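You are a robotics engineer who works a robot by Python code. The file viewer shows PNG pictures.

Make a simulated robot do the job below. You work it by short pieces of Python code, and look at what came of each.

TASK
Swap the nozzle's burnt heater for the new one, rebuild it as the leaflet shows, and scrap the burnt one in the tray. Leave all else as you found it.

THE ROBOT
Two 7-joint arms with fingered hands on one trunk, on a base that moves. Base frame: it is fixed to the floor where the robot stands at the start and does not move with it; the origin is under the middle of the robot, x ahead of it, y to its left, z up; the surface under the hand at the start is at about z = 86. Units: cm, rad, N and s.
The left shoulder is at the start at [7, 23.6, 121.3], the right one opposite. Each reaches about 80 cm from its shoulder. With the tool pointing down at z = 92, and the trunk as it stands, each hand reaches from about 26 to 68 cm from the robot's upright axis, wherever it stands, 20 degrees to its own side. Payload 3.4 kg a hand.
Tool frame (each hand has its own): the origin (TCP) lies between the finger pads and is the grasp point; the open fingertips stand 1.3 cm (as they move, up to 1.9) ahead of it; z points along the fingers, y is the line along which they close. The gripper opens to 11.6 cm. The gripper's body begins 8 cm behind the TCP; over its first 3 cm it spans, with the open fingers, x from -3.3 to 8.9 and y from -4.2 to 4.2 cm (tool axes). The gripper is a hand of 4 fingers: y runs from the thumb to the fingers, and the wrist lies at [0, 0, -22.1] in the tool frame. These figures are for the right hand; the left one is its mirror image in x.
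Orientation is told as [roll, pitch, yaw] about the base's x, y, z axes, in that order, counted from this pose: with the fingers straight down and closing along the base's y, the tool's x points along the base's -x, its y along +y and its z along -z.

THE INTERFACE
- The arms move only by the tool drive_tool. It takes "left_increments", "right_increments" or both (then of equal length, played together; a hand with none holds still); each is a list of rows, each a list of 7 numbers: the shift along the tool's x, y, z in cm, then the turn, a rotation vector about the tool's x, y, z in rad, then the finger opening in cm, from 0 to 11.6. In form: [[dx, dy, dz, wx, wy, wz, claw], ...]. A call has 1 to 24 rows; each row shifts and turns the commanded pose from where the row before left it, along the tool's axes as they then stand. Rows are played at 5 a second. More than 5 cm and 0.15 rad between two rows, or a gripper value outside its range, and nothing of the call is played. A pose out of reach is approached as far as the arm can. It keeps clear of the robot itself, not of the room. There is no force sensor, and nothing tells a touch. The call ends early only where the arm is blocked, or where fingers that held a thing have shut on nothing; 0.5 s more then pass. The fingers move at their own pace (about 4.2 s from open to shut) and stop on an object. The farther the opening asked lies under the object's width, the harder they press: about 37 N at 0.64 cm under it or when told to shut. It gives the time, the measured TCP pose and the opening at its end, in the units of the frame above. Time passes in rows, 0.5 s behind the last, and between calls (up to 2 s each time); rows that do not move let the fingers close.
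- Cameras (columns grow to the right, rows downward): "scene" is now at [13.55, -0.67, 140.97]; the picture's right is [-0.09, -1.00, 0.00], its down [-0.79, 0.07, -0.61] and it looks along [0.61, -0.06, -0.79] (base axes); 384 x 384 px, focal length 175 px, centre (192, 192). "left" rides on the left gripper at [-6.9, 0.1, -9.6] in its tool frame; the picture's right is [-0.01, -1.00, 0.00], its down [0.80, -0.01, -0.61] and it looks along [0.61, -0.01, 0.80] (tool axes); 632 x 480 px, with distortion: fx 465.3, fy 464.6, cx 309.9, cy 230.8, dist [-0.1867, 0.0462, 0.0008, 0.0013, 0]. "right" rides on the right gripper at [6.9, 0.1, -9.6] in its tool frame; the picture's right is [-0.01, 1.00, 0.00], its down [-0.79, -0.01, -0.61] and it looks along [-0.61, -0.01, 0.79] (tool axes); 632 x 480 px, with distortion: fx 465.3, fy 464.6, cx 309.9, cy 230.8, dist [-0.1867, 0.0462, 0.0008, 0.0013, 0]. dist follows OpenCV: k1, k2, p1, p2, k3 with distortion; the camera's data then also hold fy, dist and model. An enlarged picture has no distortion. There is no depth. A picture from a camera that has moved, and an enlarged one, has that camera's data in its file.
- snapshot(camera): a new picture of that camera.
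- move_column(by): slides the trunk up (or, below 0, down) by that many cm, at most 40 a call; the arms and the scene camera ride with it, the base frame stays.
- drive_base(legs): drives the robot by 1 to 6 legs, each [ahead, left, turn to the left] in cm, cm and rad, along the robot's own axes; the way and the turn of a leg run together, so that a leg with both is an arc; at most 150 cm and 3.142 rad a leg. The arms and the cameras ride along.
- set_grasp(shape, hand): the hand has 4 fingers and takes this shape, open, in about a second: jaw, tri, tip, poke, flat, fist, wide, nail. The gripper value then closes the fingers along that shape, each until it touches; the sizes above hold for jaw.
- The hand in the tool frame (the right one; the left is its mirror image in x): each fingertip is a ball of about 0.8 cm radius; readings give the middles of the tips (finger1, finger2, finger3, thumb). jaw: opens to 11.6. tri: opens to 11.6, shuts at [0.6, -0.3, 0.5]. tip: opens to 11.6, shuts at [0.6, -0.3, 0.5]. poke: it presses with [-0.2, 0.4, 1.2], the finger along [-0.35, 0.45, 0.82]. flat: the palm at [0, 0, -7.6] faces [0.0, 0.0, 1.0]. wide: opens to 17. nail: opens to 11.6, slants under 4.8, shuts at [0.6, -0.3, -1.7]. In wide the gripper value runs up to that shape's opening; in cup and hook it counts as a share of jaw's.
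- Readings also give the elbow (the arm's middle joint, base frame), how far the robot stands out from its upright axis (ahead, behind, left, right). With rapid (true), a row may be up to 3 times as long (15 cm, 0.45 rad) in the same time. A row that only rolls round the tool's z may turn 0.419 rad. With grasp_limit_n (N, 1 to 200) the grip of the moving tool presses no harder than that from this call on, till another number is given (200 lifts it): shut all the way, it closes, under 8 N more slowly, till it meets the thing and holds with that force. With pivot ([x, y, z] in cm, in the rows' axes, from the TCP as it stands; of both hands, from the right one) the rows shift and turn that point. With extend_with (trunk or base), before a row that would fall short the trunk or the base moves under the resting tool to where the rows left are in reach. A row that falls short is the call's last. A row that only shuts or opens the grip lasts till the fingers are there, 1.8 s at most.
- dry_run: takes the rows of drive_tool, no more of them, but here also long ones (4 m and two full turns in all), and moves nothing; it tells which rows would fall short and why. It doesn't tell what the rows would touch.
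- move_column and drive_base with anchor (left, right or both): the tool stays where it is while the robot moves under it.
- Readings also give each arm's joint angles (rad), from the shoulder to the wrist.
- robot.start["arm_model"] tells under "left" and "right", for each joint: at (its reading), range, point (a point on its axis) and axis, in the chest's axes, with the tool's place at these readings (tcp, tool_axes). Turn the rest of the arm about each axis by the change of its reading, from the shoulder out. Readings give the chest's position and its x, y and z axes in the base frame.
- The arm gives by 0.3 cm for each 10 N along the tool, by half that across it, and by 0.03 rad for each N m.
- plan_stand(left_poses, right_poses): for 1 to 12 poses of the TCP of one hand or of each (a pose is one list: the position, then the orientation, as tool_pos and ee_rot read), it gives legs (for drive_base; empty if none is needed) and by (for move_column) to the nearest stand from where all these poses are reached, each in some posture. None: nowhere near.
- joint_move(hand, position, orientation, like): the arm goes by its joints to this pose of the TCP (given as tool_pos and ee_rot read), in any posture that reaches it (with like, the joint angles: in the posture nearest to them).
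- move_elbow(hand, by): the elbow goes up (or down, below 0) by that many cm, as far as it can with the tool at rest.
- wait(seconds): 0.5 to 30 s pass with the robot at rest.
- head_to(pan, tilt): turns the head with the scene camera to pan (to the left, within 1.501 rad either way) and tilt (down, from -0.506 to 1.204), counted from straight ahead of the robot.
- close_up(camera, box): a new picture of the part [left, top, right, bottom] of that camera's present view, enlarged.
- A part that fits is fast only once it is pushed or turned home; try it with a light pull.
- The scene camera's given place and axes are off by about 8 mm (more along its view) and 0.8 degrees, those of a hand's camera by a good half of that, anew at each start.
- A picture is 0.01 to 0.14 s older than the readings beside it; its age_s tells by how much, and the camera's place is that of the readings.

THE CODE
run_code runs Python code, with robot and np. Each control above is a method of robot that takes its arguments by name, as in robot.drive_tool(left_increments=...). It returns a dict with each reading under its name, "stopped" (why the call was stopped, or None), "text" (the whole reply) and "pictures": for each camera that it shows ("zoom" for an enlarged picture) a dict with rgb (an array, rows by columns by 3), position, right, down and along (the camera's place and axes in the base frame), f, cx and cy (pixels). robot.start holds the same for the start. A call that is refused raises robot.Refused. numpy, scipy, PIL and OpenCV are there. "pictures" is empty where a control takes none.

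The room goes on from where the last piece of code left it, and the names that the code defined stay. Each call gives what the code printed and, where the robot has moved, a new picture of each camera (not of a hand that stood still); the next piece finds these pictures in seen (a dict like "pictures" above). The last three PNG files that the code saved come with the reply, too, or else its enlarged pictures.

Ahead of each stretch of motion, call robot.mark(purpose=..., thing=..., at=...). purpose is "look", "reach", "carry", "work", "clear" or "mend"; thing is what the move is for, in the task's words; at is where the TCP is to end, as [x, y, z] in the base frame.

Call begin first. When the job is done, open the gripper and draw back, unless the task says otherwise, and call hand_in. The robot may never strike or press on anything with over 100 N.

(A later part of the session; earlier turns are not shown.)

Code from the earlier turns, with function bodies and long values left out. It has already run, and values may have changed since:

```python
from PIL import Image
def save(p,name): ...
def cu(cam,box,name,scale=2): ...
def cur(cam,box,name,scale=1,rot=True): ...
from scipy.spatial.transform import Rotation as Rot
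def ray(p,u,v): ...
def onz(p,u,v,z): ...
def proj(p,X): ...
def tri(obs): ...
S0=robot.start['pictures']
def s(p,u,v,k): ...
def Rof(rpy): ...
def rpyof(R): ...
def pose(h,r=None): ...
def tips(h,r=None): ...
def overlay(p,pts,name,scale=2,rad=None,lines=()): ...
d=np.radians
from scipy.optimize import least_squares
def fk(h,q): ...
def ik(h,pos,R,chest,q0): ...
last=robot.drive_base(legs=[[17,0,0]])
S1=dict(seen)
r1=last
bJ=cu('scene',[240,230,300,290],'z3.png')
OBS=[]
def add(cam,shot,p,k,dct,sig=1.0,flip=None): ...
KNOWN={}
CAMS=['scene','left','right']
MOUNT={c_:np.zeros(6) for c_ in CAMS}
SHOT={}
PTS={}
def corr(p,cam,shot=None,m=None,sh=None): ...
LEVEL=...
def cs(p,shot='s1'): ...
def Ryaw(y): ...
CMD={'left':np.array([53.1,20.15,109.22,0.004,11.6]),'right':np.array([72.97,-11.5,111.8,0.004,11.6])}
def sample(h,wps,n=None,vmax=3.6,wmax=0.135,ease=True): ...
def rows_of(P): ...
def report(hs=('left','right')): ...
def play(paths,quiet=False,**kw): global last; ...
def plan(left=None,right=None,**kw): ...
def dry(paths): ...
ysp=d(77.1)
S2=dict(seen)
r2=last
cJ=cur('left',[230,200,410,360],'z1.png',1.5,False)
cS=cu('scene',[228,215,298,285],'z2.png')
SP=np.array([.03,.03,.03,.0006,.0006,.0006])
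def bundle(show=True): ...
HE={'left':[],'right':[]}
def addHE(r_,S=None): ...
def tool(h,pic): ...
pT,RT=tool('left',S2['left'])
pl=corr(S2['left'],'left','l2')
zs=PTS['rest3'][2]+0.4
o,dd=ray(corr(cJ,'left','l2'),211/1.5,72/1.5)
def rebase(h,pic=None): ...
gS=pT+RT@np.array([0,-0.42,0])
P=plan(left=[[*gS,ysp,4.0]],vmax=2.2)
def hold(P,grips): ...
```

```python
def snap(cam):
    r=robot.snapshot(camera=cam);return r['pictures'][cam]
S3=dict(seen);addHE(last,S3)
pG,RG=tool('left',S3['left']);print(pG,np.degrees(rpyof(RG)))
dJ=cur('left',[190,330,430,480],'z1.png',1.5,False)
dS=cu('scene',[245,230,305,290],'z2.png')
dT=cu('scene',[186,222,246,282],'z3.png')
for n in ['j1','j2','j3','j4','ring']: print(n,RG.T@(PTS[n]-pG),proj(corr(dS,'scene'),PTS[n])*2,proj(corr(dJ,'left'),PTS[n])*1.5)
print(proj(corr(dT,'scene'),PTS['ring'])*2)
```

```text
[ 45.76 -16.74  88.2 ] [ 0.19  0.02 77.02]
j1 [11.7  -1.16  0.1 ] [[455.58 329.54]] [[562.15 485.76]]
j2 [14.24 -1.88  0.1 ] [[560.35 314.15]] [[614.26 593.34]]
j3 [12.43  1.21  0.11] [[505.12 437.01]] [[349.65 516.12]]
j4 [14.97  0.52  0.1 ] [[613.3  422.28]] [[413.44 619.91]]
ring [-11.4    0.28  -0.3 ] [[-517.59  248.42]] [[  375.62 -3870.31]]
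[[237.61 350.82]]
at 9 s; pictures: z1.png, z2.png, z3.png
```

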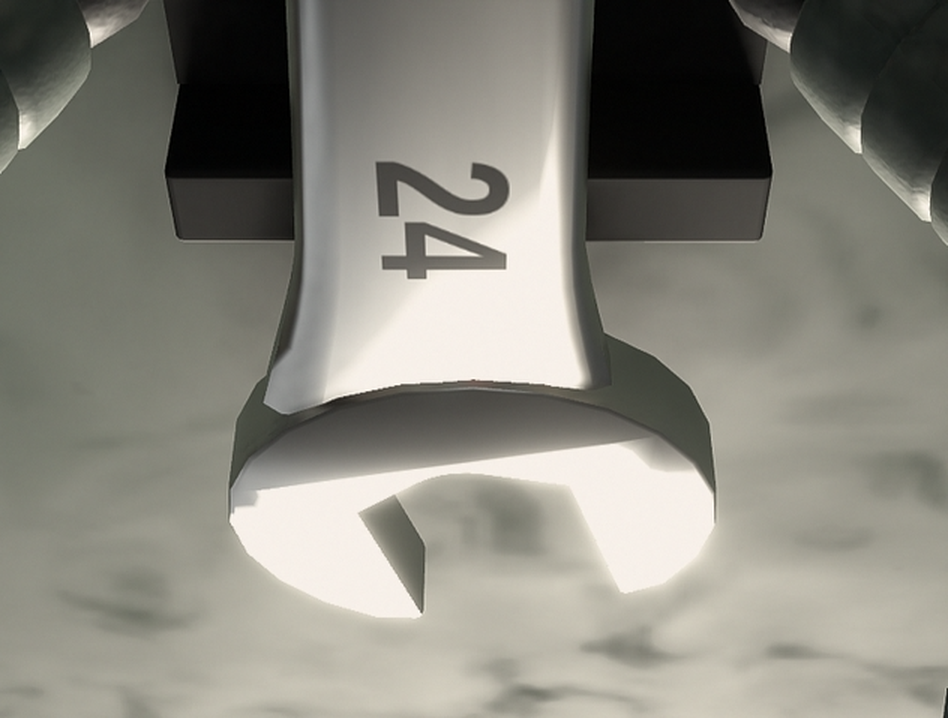

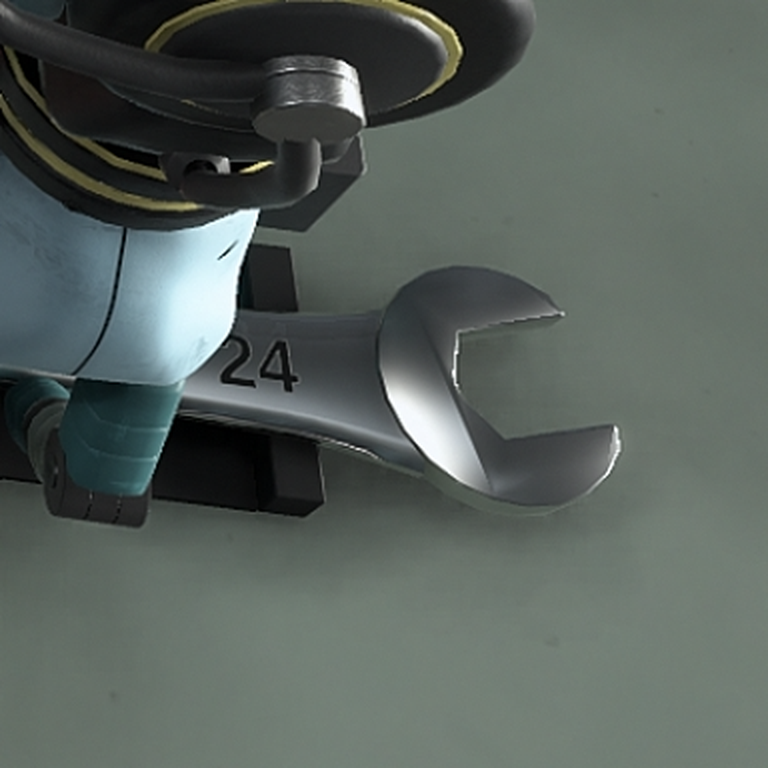

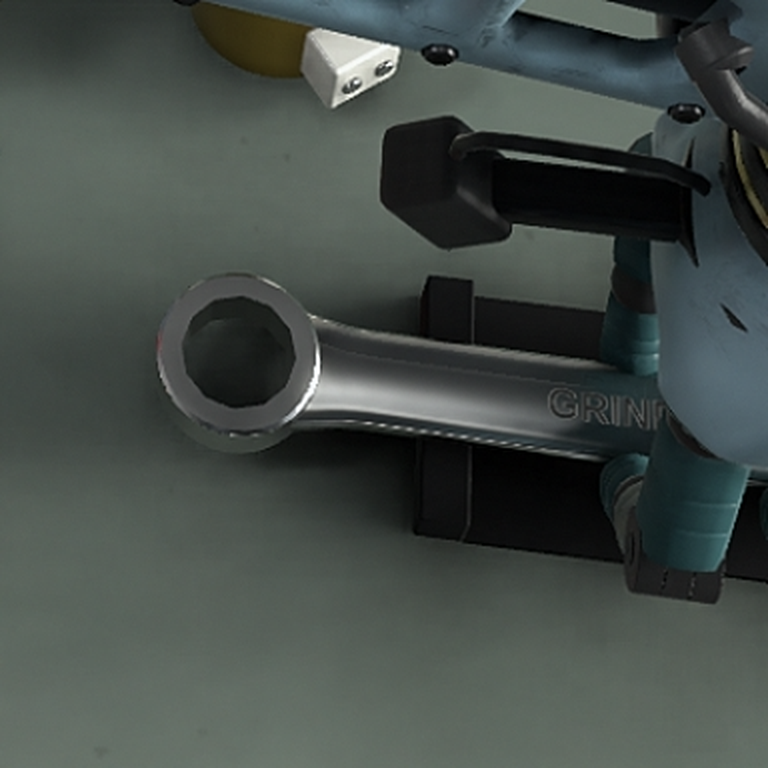

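```python
rebase('left',S3['left']);spanner_home=CMD['left'].copy()
JT={}
for n,(us,ul) in dict(j1=((457,330),(569,487)),j2=((564,314),(622,594)),j3=((508,438),(358,513)),j4=((615,425),(420,617))).items():
    X,e=tri([s(corr(dS,'scene'),*us,2),s(corr(dJ,'left'),*ul,1.5)]);JT[n]=RG.T@(X-pG);print(n,JT[n],e)
def jawgeo(JT,depth=0.92):
    u=(JT['j2']+JT['j4']-JT['j1']-JT['j3']);u/=np.linalg.norm(u)
    return (JT['j1']+JT['j3'])/2+depth*u,u
JC,JU=jawgeo(JT);print(JC,np.degrees(np.arctan2(JU[1],JU[0])))
AX=np.array([61.48,8.8]);ZHEX=101.98
def sp_pose(dirn,back=0,z=None,grip=0):
    yaw=dirn+np.pi+np.arctan2(JU[1],JU[0])
    c_=np.r_[AX-back*np.array([np.cos(dirn),np.sin(dirn)]),z or ZHEX]
    return np.r_[c_-Ryaw(yaw)@JC,yaw,grip]
pre1=sp_pose(d(-102),4.5);print(pre1)
SPTS=np.array([[x,y,1.1] for x in np.arange(-13.5,15.1,0.75) for y in ((-2.9,-1.4,0,1.4,2.6) if 9<x<14 else (-2,0,2) if x<-9 else (-2,0,1.4))]+[[x,y,z] for x in(-2.7,2.7) for y,z in((-2.6,1.3),(2.6,1.3),(-6,-3),(6,-3))])
def clear(P):
    out=[]
    for w in P:
        X=w[:3]+SPTS@Ryaw(w[3]).T;r_=np.linalg.norm(X[:,:2]-AX,axis=1)
        out.append(min(np.hypot(np.maximum(r_-R_,0),np.maximum(X[:,2]-z,0)).min() for R_,z in((1.4,104.1),(2.55,100.8),(4.2,99.3),(10,89.3))))
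    return np.array(out)
P=plan(left=[[45.9,-16.2,93.5,ysp,0],[51,8,103,d(72),0],[62,26,105.5,d(65),0],[68.2,25.8,103.2,pre1[3],0],pre1],vmax=3.4)
print(len(P['left']),clear(P['left']));dry(P)
```

```text
j1 [11.76 -1.2   0.13] [0.03560659545203392, 0.03560659545202463]
j2 [14.36 -1.96  0.16] [0.030143680901746774, 0.030143680901747714]
j3 [12.56  1.15  0.22] [0.02946134282214299, 0.029461342822133675]
j4 [15.07  0.49  0.21] [0.04972510519005364, 0.049725105190068154]
[13.05 -0.27  0.18] -15.479078377063635
[ 68.19  24.9  102.16   1.09   0.  ]
22 [6.74 6.73 6.63 7.02 7.22 7.45 6.65 4.5  3.43 3.69 4.07 3.13 3.9  3.84 5.14 4.89 4.23 3.46 2.03 1.66 0.88 0.26]
every row is in reach
left fingertips at the last pose, as now bent (base frame): [[67.4, 27.4, 101.6], [65.7, 24.0, 101.6], [68.7, 22.4, 101.6], [70.3, 25.8, 101.7]]
at 9 s; pictures: scene
```

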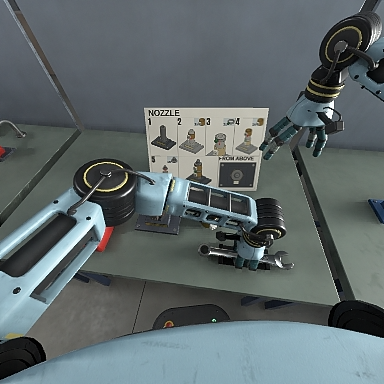

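```python
pre1=sp_pose(d(-102),4.8)
P=plan(left=[[45.9,-16.2,93.5,ysp,0],[50.5,8,103,d(72),0],[62,26,105.5,d(65),0],[68.2,25.9,103.2,pre1[3],0],pre1],vmax=3.4)
robot.mark(purpose='carry',thing='spanner',at=sp_pose(d(-102))[:3].tolist())
play(P)
def boxat(cam,X,half,pic=None):
    pic=pic or snap(cam);u,v=proj(corr(pic,cam),X)[0];H,W=pic['rgb'].shape[:2]
    hx,hy=half,half*H/W
    u=np.clip(u,hx,W-hx);v=np.clip(v,hy,H-hy)
    return [int(u-hx),int(v-hy),int(u+hx),int(v+hy)]
eL=snap('left');addHE(last,{'left':eL})
pE,RE=tool('left',eL);print(pE,np.degrees(rpyof(RE)))
eJ=cur('left',[210,360,430,480],'z1.png',1.5,False)
eS=cu('scene',boxat('scene',[62,11.5,102],24),'z2.png',2.5)
```

```text
t 14.7 stopped None chest [17.39, 0.04, 121.31]
left cmd [ 68.26  25.19 102.16] 62.5 err [ 0.09  0.12 -0.11] [ 0.11 -0.06  0.05] grip 2.06 q [1.639, 0.887, -1.571, 1.614, -1.527, 1.621, 0.244]
   tips [[-1.93, 1.85, 0.34], [1.9, 1.75, 0.42], [1.91, -1.64, 0.42], [-1.9, -1.56, 0.24]]
[ 68.2   25.2  102.04] [ 0.15  0.05 62.42]
Traceback (most recent call last):
  File "code22", line 13, in <module>
    eS=cu('scene',boxat('scene',[62,11.5,102],24),'z2.png',2.5)
  File "code2", line 4, in cu
    im=Image.fromarray(p['rgb']); im=im.resize((im.width*scale,im.height*scale),Image.LANCZOS); im.save(name); return p
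                                     ~~~~~~~~~^^^^^^^^^^^^^^^^^^^^^^^^^^^^^^^^^^^^^^^^^^^^^^^^
TypeError: 'float' object cannot be interpreted as an integer
at 15 s; pictures: scene, left, z1.png
```

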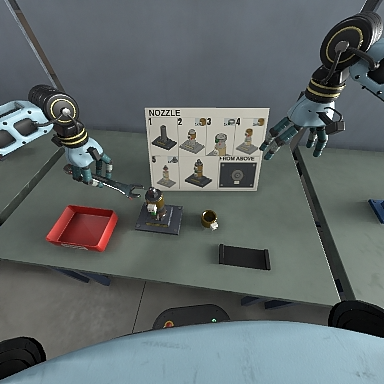

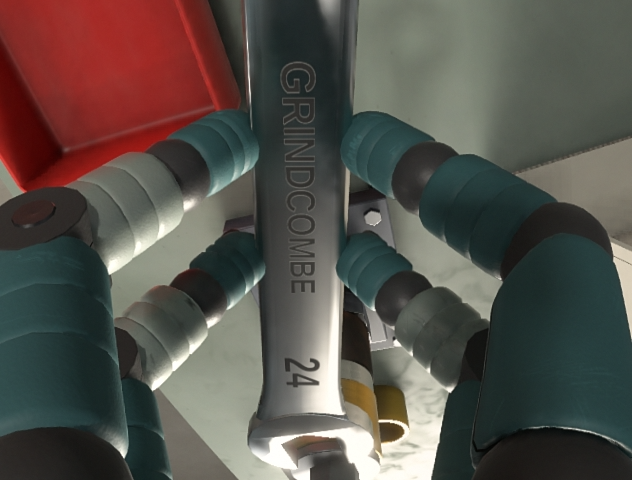

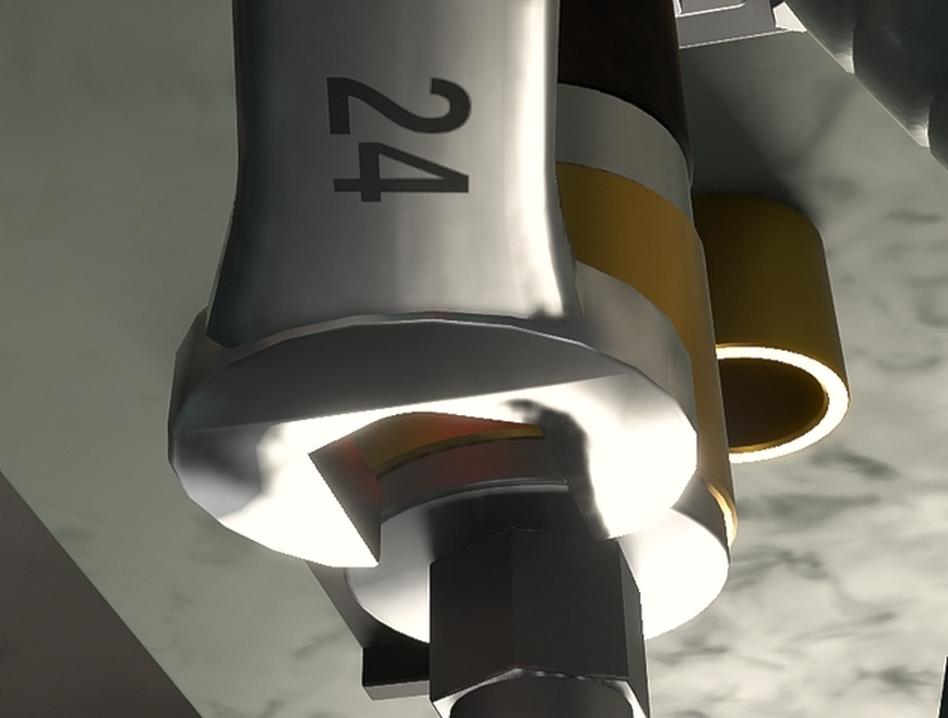

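```python
def cu(cam,box,name,scale=2):
    p=robot.close_up(camera=cam,box=[int(x) for x in box])['pictures']['zoom']
    im=Image.fromarray(p['rgb']); im=im.resize((int(im.width*scale),int(im.height*scale)),Image.LANCZOS); im.save(name); return p
eS=cu('scene',boxat('scene',[62,11.5,102],24),'z2.png',2.5)
eN=cu('scene',[128,180,188,240],'z3.png')
eB=cu('left',[330,185,430,260],'z1.png',1)
```

```text
at 15 s; pictures: z2.png, z3.png, z1.png
```

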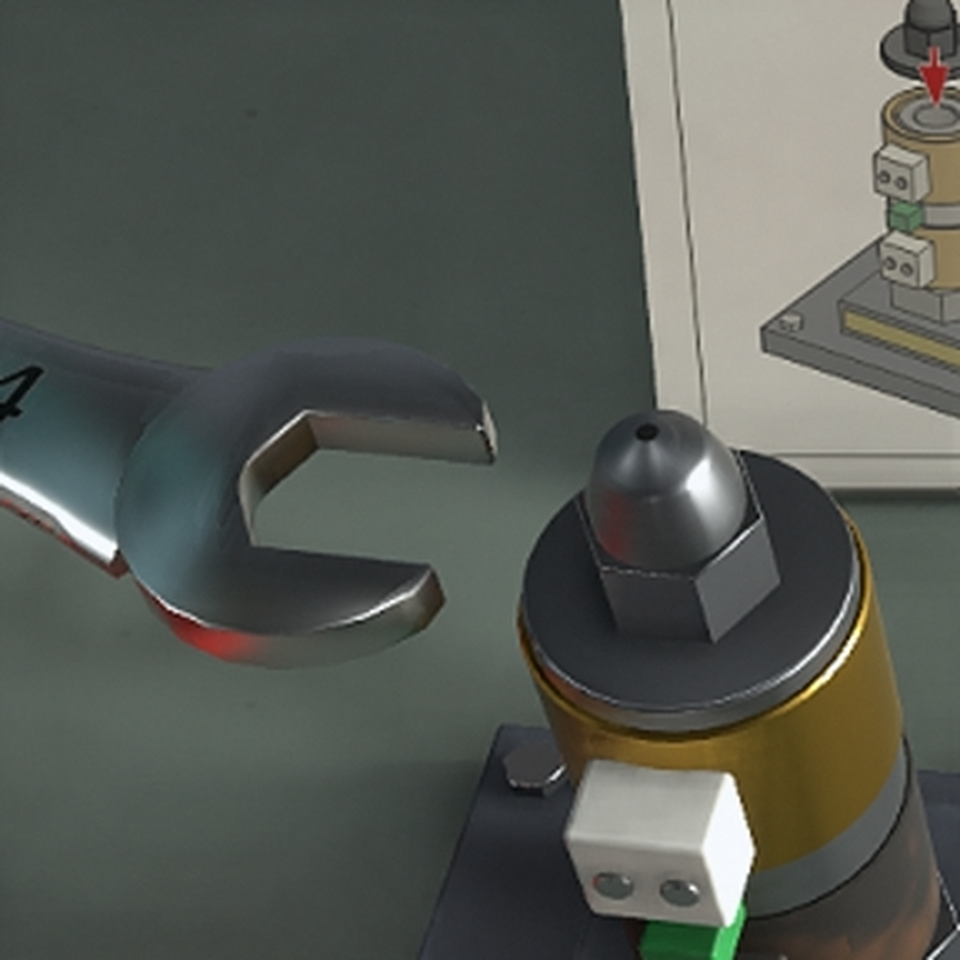

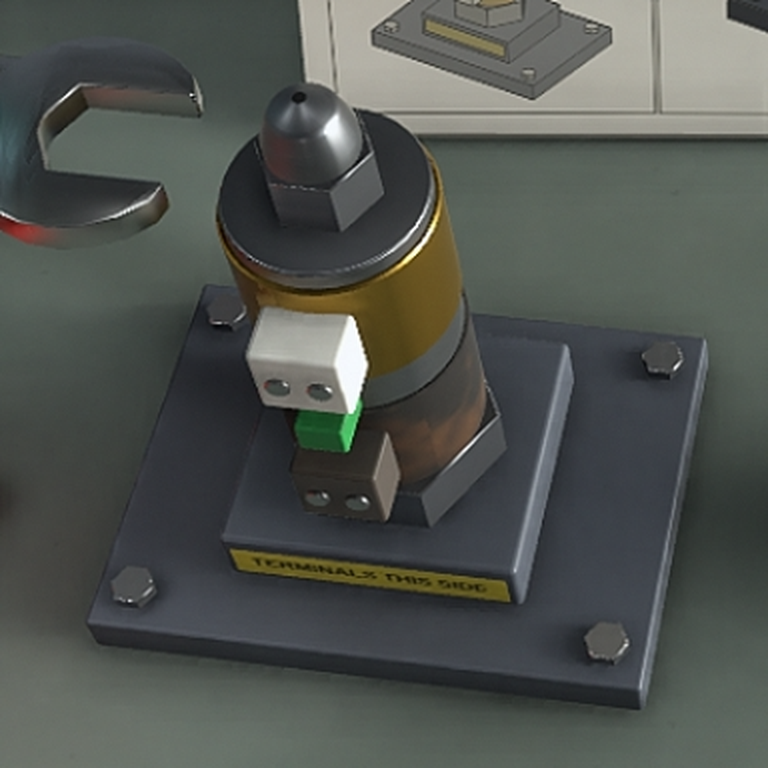

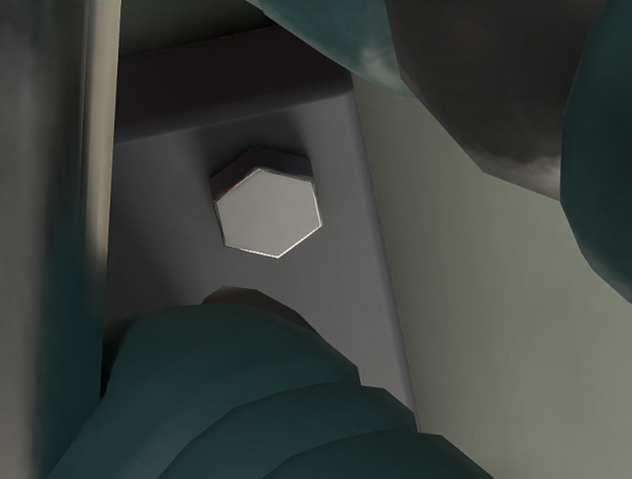

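```python
add('scene','s4',eS,2.5,dict(J1=(304,410),J2=(481,426),J3=(250,546),J4=(429,565),htFL=(602,568),htFR=(695,574),htR=(763,516),hbFL=(618,632),hbFR=(712,641),hbR=(780,582),apex=(646,431),htL=(577,504)),0.8)
add('scene','s4',eN,2,dict(bFR=(606,640),bBR=(661,356),bFL=(133,584),bBL=(225,310)))
add('left','l4',eJ,1.5,dict(J3=(309,454),J4=(378,566),J2=(608,538),J1=(541,426),htL=(514,669),hbFL=(431,567),htFL=(431,706)),1.5)
add('left','l4',eB,1,dict(bBL=(269,212)),2)
add('left','l3',dJ,1.5,dict(rest3=(772,176),rest4=(763,239),rest5=(165,177),rest6=(176,239)),1.5)
LEVEL[3].append('htL')
bundle(['apex','J1','J2','J3','J4','htL','htFL','htFR','htR','hbFL','bBL','bFR','bBR','bFL','k1','hc'])
for i in '1234': print(RE.T@(PTS['J'+i]-pE))
hc_=(PTS['htL']+PTS['htR'])/2;print('hex centre',hc_,'plate centre',np.mean([PTS[n] for n in LEVEL[0]],0))
uj=PTS['J2']+PTS['J4']-PTS['J1']-PTS['J3'];uj/=np.linalg.norm(uj);nj=np.array([-uj[1],uj[0],0]);mj=(PTS['J1']+PTS['J3'])/2
print(np.degrees(np.arctan2(uj[1],uj[0])),np.degrees(np.arctan2(*(PTS['htR']-PTS['htL'])[1::-1])))
u0=np.array([np.cos(d(-102)),np.sin(d(-102)),0]);n0=np.array([-u0[1],u0[0],0])
for n in ['J1','J2','J3','J4','htL','htFL','htFR','htR','hbFL','apex']: print(n,round((PTS[n]-hc_)@u0,2),round((PTS[n]-hc_)@n0,2))
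def zat(p,u,v,xy):
    o,dd=ray(p,u,v);t=(np.array(xy[:2])-o[:2])@dd[:2]/(dd[:2]@dd[:2]);return (o+dd*t)[2]
print('jaw bottom',zat(cs(eS,'s4'),318/2.5,448/2.5,PTS['J1']),zat(cs(eS,'s4'),491/2.5,463/2.5,PTS['J2']))
```

```text
scene [-0.74  0.03 -1.52] [-0.39  0.02 -0.12] +- [0.15 0.12 0.11] [0.13 0.14 0.06]
left [ 0.03 -0.07  0.11] [-0.34  0.14 -0.02] +- [0.09 0.09 0.09] [0.22 0.21 0.16]
right [-0.04  0.1   0.17] [-0.33  0.23 -0.14] +- [0.1  0.08 0.1 ] [0.16 0.17 0.09]
J1 [ 63.98  14.32 101.9 ] [0.07 0.06 0.08]
J2 [ 63.55  11.69 101.83] [0.07 0.06 0.08]
J3 [ 61.56  14.81 101.85] [0.07 0.06 0.08]
J4 [ 61.    12.22 101.83] [0.08 0.06 0.08]
apex [ 61.44   8.77 103.99] [0.17 0.07 0.19]
bBL [67.04 14.07 87.8 ] [0.08 0.07 0.09]
bBR [64.39  1.58 87.79] [0.08 0.06 0.09]
bFL [58.45 15.89 87.8 ] [0.08 0.07 0.1 ]
bFR [55.79  3.41 87.79] [0.07 0.06 0.09]
hbFL [ 60.39   9.71 100.73] [0.08 0.06 0.08]
hc [58.73 -8.35 89.92] [0.1  0.06 0.16]
htFL [ 60.38   9.65 102.28] [0.08 0.06 0.08]
htFR [ 60.18   8.33 102.26] [0.08 0.06 0.09]
htL [ 61.63  10.08 102.25] [0.08 0.06 0.08]
htR [ 61.14   7.41 102.27] [0.08 0.06 0.09]
k1 [ 51.46 -13.87  85.81] [0.11 0.08 0.18]
  resid r1 lC [-2.34 -0.12]
cost 26.814757297607066
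[11.6  -1.3   0.15]
[14.13 -2.14  0.22]
[12.29  1.07  0.2 ]
[14.84  0.37  0.22]
hex centre [ 61.39   8.75 102.26] plate centre [61.42  8.74 87.8 ]
-100.76239818674229 -100.33968839525572
J1 -5.99 1.38
J2 -3.33 1.5
J3 -5.97 -1.09
J4 -3.32 -1.1
htL -1.35 -0.04
htFL -0.67 -1.17
htFR 0.66 -1.09
htR 1.35 0.04
hbFL -0.73 -1.17
apex -0.04 0.05
jaw bottom 101.0296716909493 100.95069954515327
at 15 s; pictures: none, as the robot has not moved
```

```python
rebase('left',eL);AX=np.array([61.41,8.75])
c0=CMD['left'].copy()
def off(c,v,dyaw=0,g=None):
    c=c.copy();c[:3]+=v;c[3]+=dyaw
    if g is not None:c[4]=g
    return c
w1=off(c0,1.3*u0-0.16*n0+[0,0,0.1]);w2=off(w1,1.15*u0)
play(plan(left=[w1,w2],vmax=0.8))
def lookJ():
    global fL,fJ,fS,pF,RF
    fL=snap('left');addHE(last,{'left':fL});pF,RF=tool('left',fL);print('tool',pF,np.degrees(rpyof(RF)),'err',pF-CMD['left'][:3])
    fJ=cu('left',[210,360,430,480],'z1.png',1.5)
    fS=cu('scene',boxat('scene',[61.5,10,102],24),'z2.png',2.5)
lookJ()
```

```text
t 15.8 stopped None chest [17.39, 0.02, 121.31]
left cmd [ 67.53  22.84 102.14] 62.5 err [ 0.01  0.07 -0.  ] [ 0.17 -0.06  0.05] grip 2.06 q [1.639, 0.853, -1.566, 1.653, -1.524, 1.625, 0.316]
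   tips [[-1.93, 1.85, 0.34], [1.9, 1.75, 0.42], [1.91, -1.64, 0.42], [-1.9, -1.56, 0.24]]
tool [ 67.57  22.98 102.28] [ 0.21 -0.12 62.46] err [0.04 0.14 0.14]
at 16 s; pictures: scene, left, z1.png, z2.png
```

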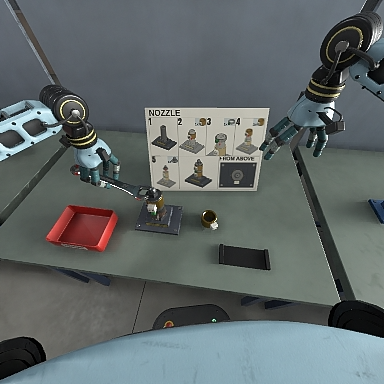

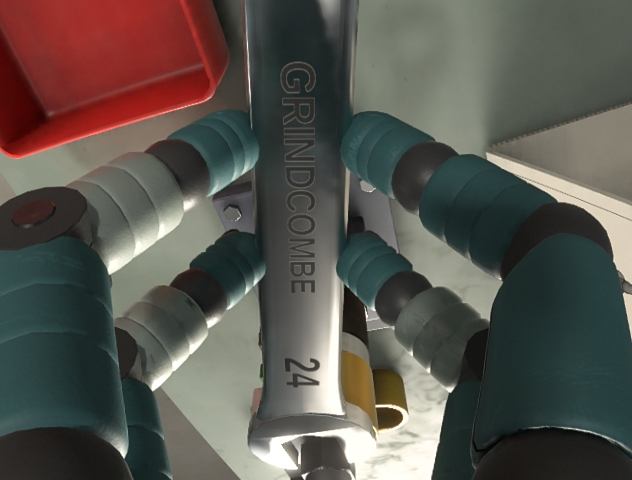

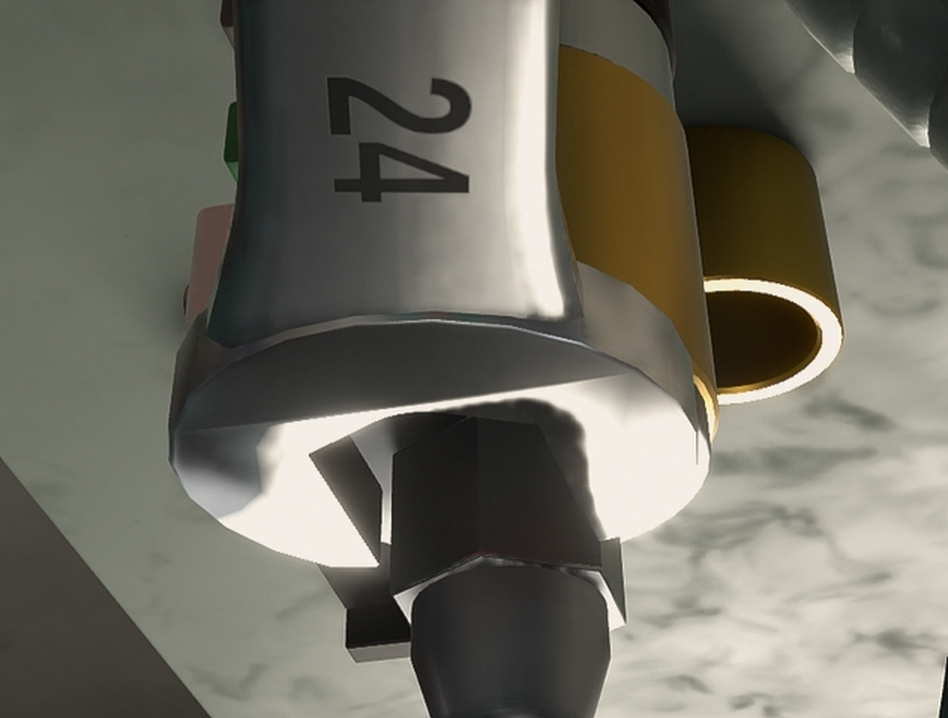

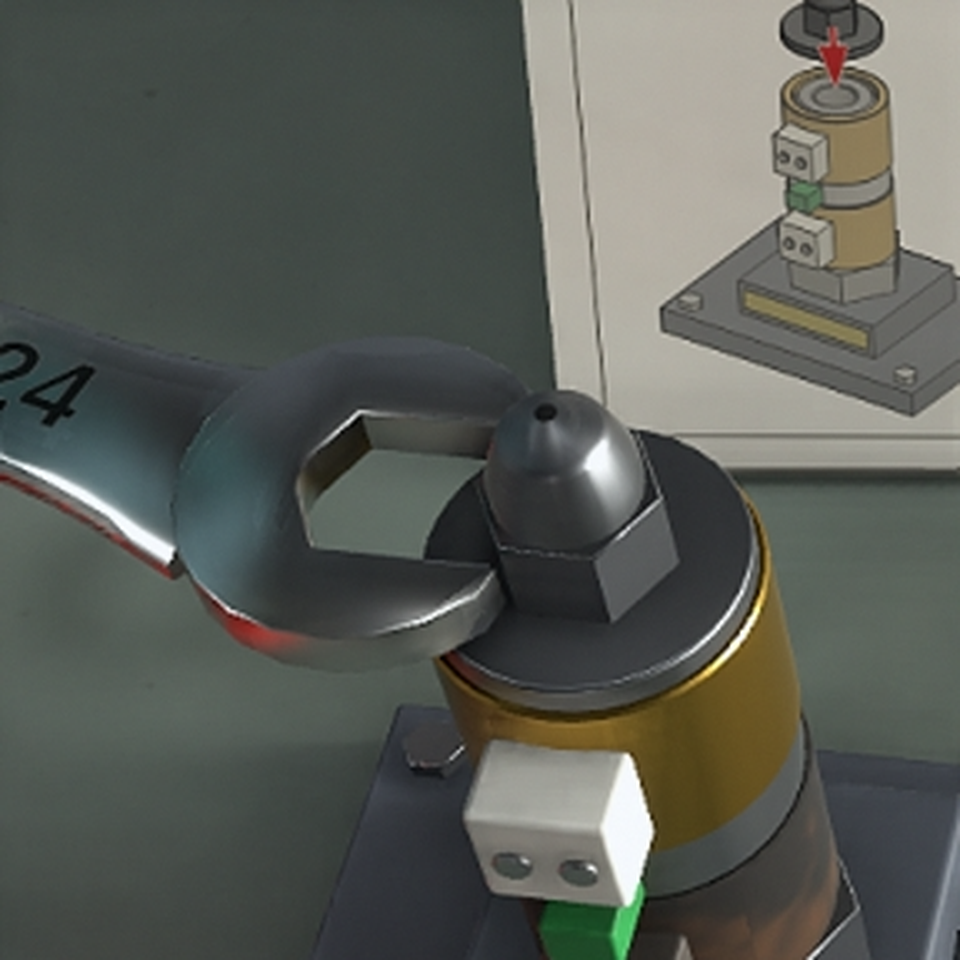

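```python
w3=off(CMD['left'],2.65*u0+[0,0,-0.1])
play(plan(left=[w3],vmax=0.6));lookJ()
JTm={'j'+i:RE.T@(PTS['J'+i]-pE) for i in '1234'}
for n,X in JTm.items():
    Y=pF+RF@X;print(n,round((Y-hc_)@u0,2),round((Y-hc_)@n0,2),round(Y[2],2))
```

```text
t 17.4 stopped None chest [17.46, 0.24, 121.3]
left cmd [ 66.98  20.25 102.04] 62.5 err [0.14 0.16 0.01] [ 0.34 -0.11  0.05] grip 2.06 q [1.635, 0.803, -1.56, 1.676, -1.524, 1.623, 0.391]
   tips [[-1.93, 1.85, 0.34], [1.9, 1.75, 0.42], [1.91, -1.64, 0.42], [-1.9, -1.56, 0.24]]
tool [ 67.08  20.35 102.14] [ 0.18 -0.06 62.67] err [0.1  0.11 0.09]
j1 -1.0 1.34 101.97
j2 1.66 1.48 101.9
j3 -0.97 -1.12 101.92
j4 1.67 -1.12 101.9
at 17 s; pictures: scene, left, z1.png, z2.png
```

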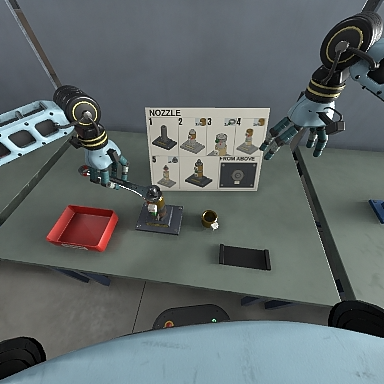

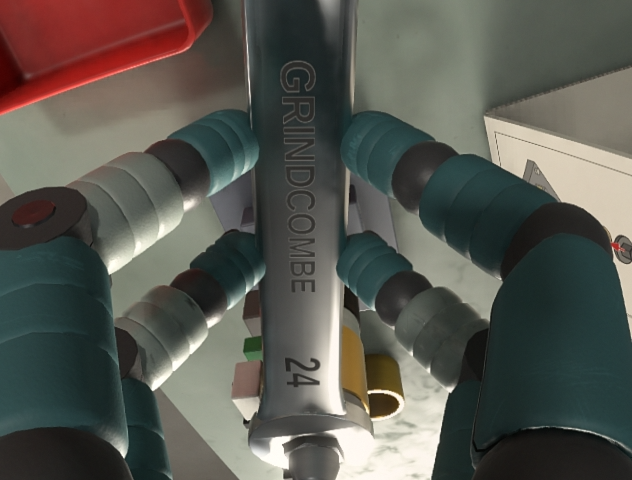

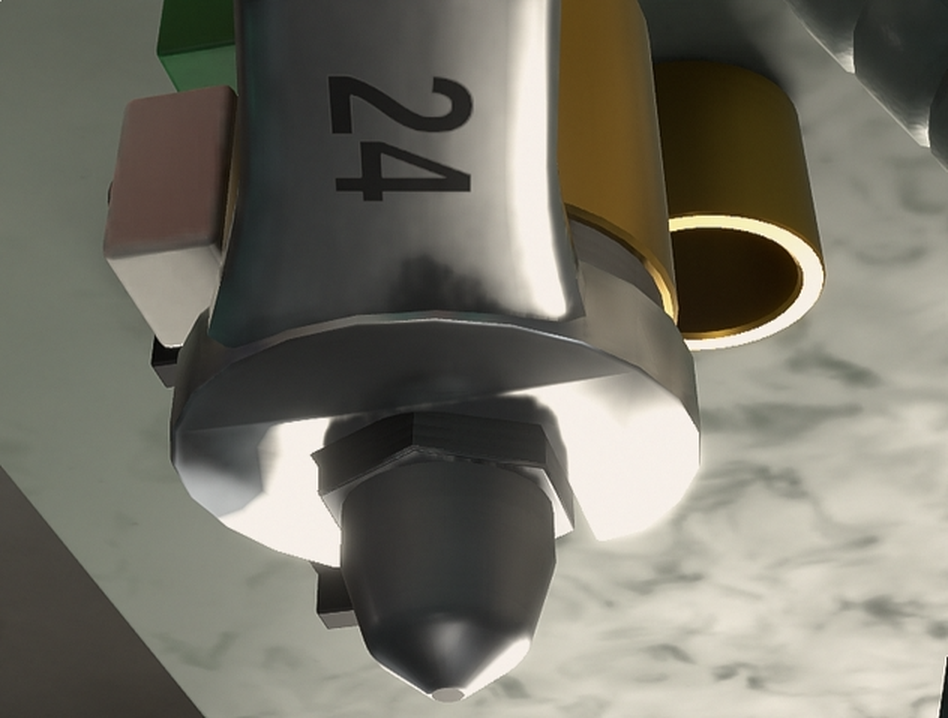

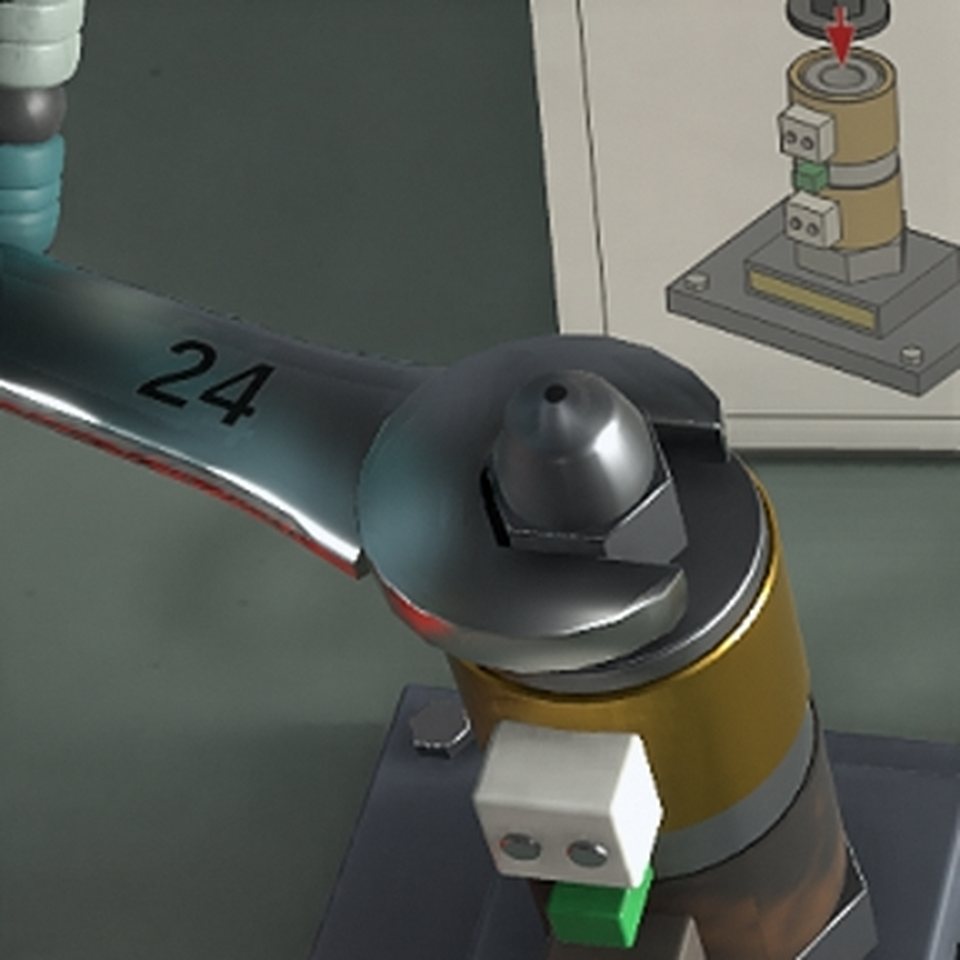

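```python
def arc(h,centre,ang,step,dz=0,c=None,grip=None):
    c=CMD[h] if c is None else c
    n=int(np.ceil(abs(ang)/step));out=[]
    for u in np.linspace(0,1,n+1):
        a_=ang*u;Rz=np.array([[np.cos(a_),-np.sin(a_)],[np.sin(a_),np.cos(a_)]])
        out.append(np.r_[centre+Rz@(c[:2]-centre),c[2]+dz*u,c[3]+a_,c[4] if grip is None else grip])
    return np.array(out)
seat1=CMD['left'].copy();seat1_tool=(pF.copy(),RF.copy())
PIV=AX-np.array([0.06,0.08])
robot.mark(purpose='work',thing='nozzle tip',at=arc('left',PIV,d(60),1)[-1,:3].tolist())
play({'left':arc('left',PIV,d(13),d(2.2))});lookJ()
```

```text
t 19.2 stopped None chest [17.48, 0.13, 121.35]
left cmd [ 64.23  21.22 102.04] 75.5 err [0.12 0.12 0.03] [ 0.17  0.   -0.01] grip 2.06 q [1.634, 0.897, -1.555, 1.812, -1.52, 1.625, 0.658]
   tips [[-1.93, 1.85, 0.34], [1.9, 1.75, 0.42], [1.91, -1.64, 0.42], [-1.9, -1.56, 0.24]]
tool [ 64.3   21.39 102.  ] [ 0.18 -0.01 75.46] err [ 0.07  0.17 -0.04]
at 19 s; pictures: scene, left, z1.png, z2.png
```

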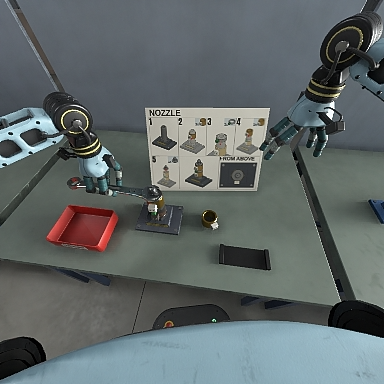

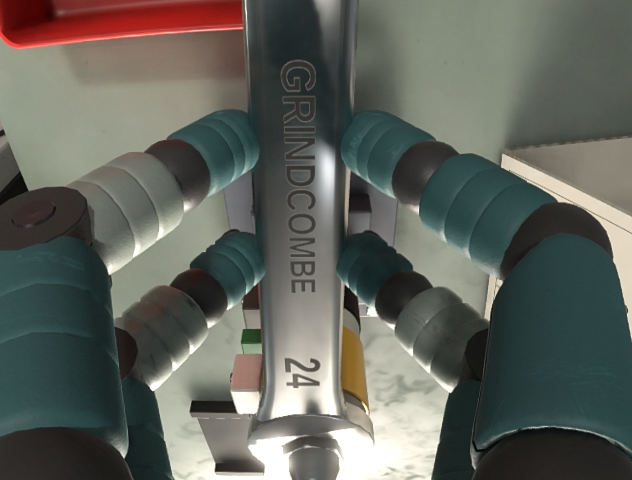

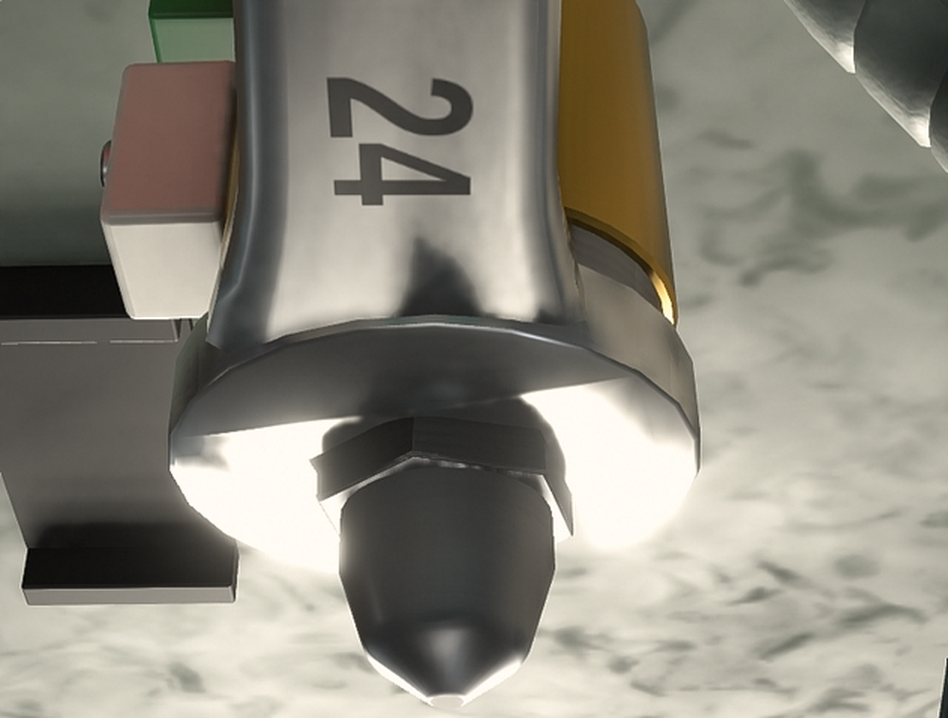

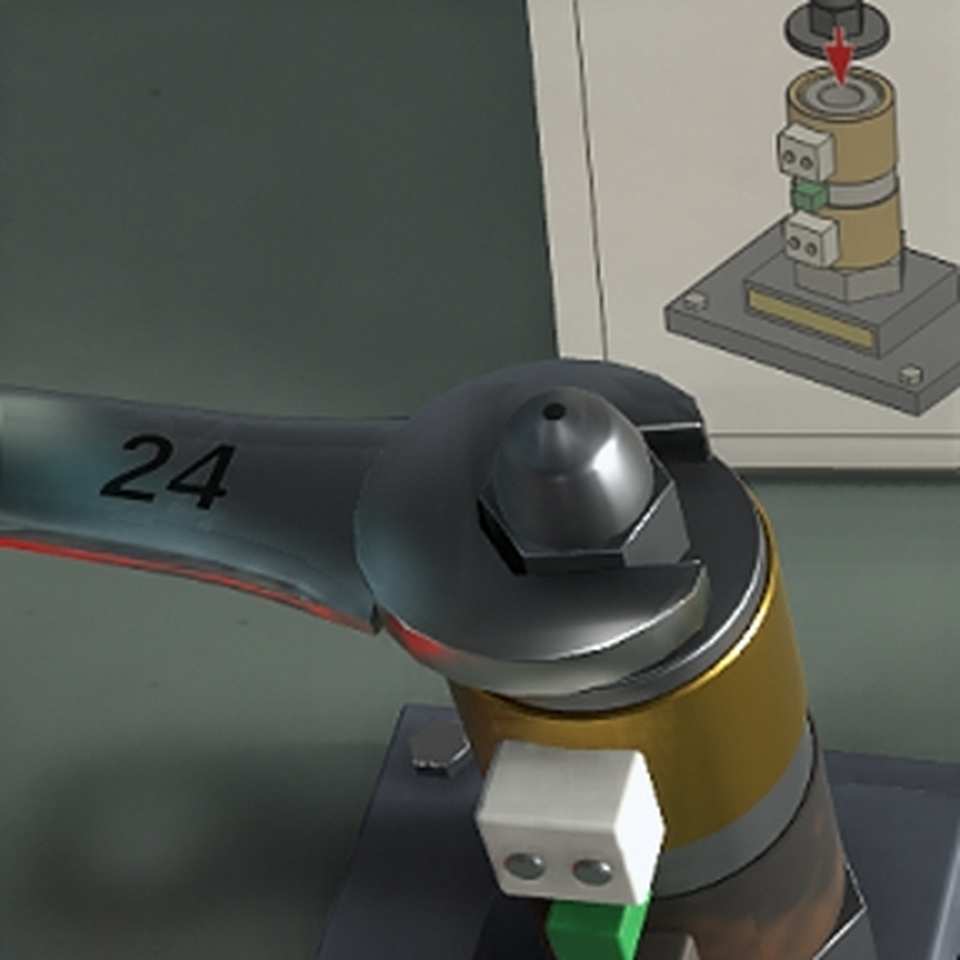

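```python
play({'left':arc('left',PIV,d(47),d(4.5),dz=0.05)});lookJ()
```

```text
t 21.9 stopped None chest [17.39, 0.11, 121.17]
left cmd [ 54.14  19.34 102.09] 122.5 err [0.05 0.06 0.03] [ 0.   -0.11  0.26] grip 2.12 q [1.676, 1.061, -1.571, 2.243, -1.477, 1.613, 1.752]
   tips [[-1.93, 1.85, 0.34], [1.9, 1.75, 0.42], [1.91, -1.64, 0.42], [-1.85, -1.51, 0.26]]
tool [ 54.    19.44 102.15] [ -0.04  -0.2  122.8 ] err [-0.14  0.1   0.06]
at 22 s; pictures: scene, left, z1.png, z2.png
```

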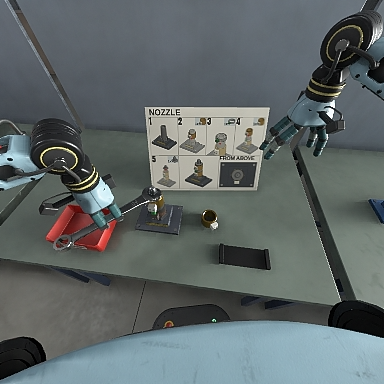

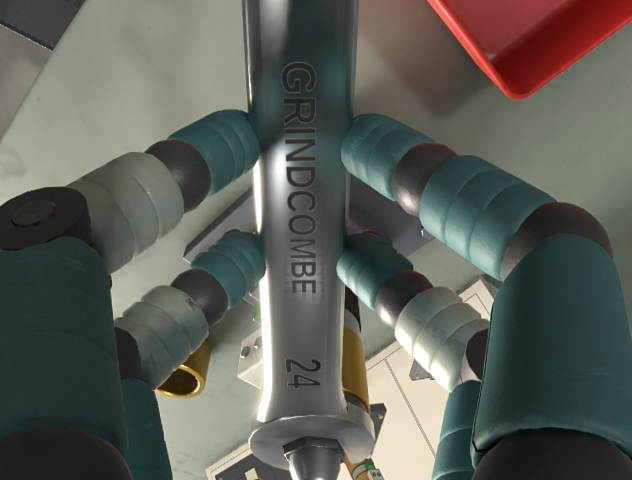

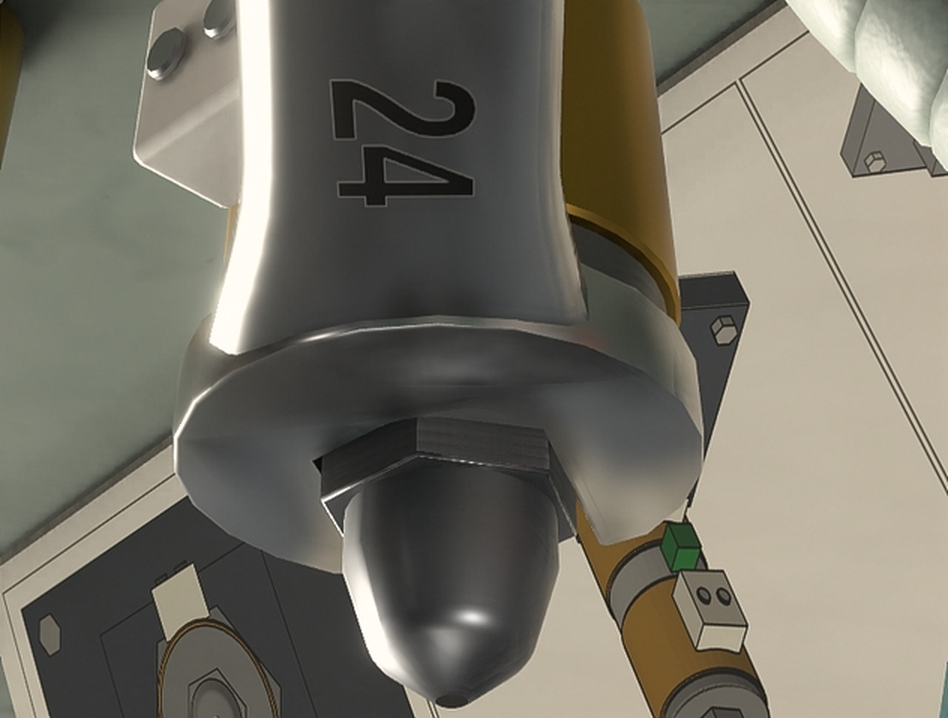

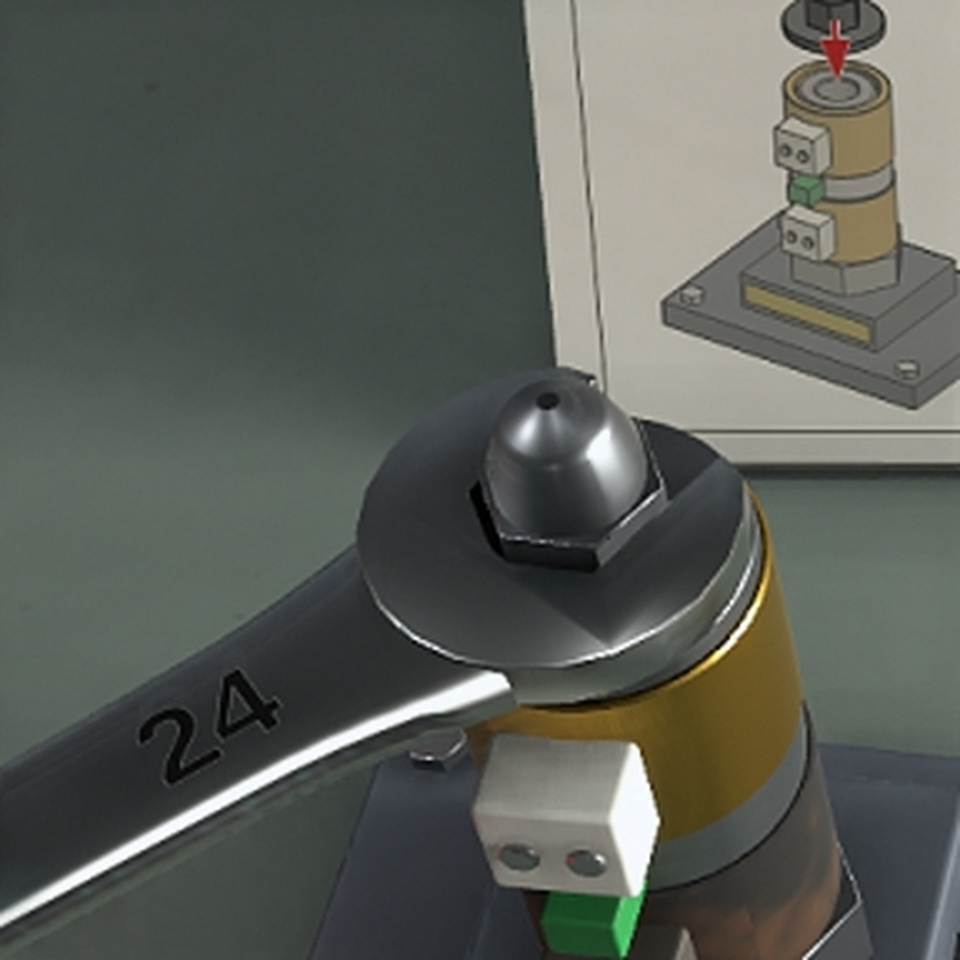

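```python
seat2=CMD['left'].copy();seat2_tool=(pF.copy(),RF.copy())
u1=np.array([np.cos(d(-41.5)),np.sin(d(-41.5)),0])
def tip_pose(yaw,z,g,ax=None):
    ax=AX if ax is None else ax
    return np.r_[np.r_[ax,z]-Ryaw(yaw)@np.array([1.9,0,0]),yaw,g]
robot.mark(purpose='clear',thing='spanner',at=[52,33,103])
P=plan(left=[off(seat2,-1.5*u1),off(seat2,-3*u1),off(seat2,-4.2*u1+[0,0.3,0]),[52,33,103,d(95),0]],vmax=2.2)
play(P)
robot.mark(purpose='reach',thing='nozzle tip',at=tip_pose(d(18),102.2,4)[:3].tolist())
P=plan(right=[[63.6,0,110,d(14),5.5],tip_pose(d(18),107,4.2)])
play(P)
def lookT(box=(190,20,430,200)):
    global gR,gJ,gS_,pF,RF
    gR=snap('right');addHE(last,{'right':gR});pF,RF=tool('right',gR);print('tool',pF,np.degrees(rpyof(RF)),'err',pF-CMD['right'][:3])
    gJ=cu('right',box,'z1.png',1.5)
    gS_=cu('scene',[130,172,178,220],'z2.png',2.5)
lookT((190,0,430,180))
```

```text
t 24.5 stopped None chest [17.36, 0.12, 121.17]
left cmd [ 52.  33. 103.] 95.0 err [-0.04  0.03  0.08] [0.17 0.11 0.23] grip 2.06 q [1.648, 1.546, -1.503, 2.274, -1.475, 1.679, 0.819]
   tips [[-1.93, 1.85, 0.34], [1.9, 1.75, 0.42], [1.91, -1.64, 0.42], [-1.8, -1.66, 0.37]]
t 28.3 stopped None chest [17.38, 0.27, 121.34]
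right cmd [ 63.22   9.34 107.  ] 18.0 err [ 0.14 -0.23 -0.17] [-0.17  0.06 -0.12] grip 4.13 q [1.716, -0.07, -1.497, 1.166, -1.464, 1.686, 2.512]
   tips [[1.92, 2.94, 0.46], [-1.88, 2.88, 0.46], [-1.91, -2.89, 0.48], [1.82, -2.83, 0.46]]
tool [ 63.42   9.23 106.82] [-0.24 -0.04 17.88] err [ 0.2  -0.11 -0.18]
at 28 s; pictures: scene, right, left, z1.png, z2.png
```

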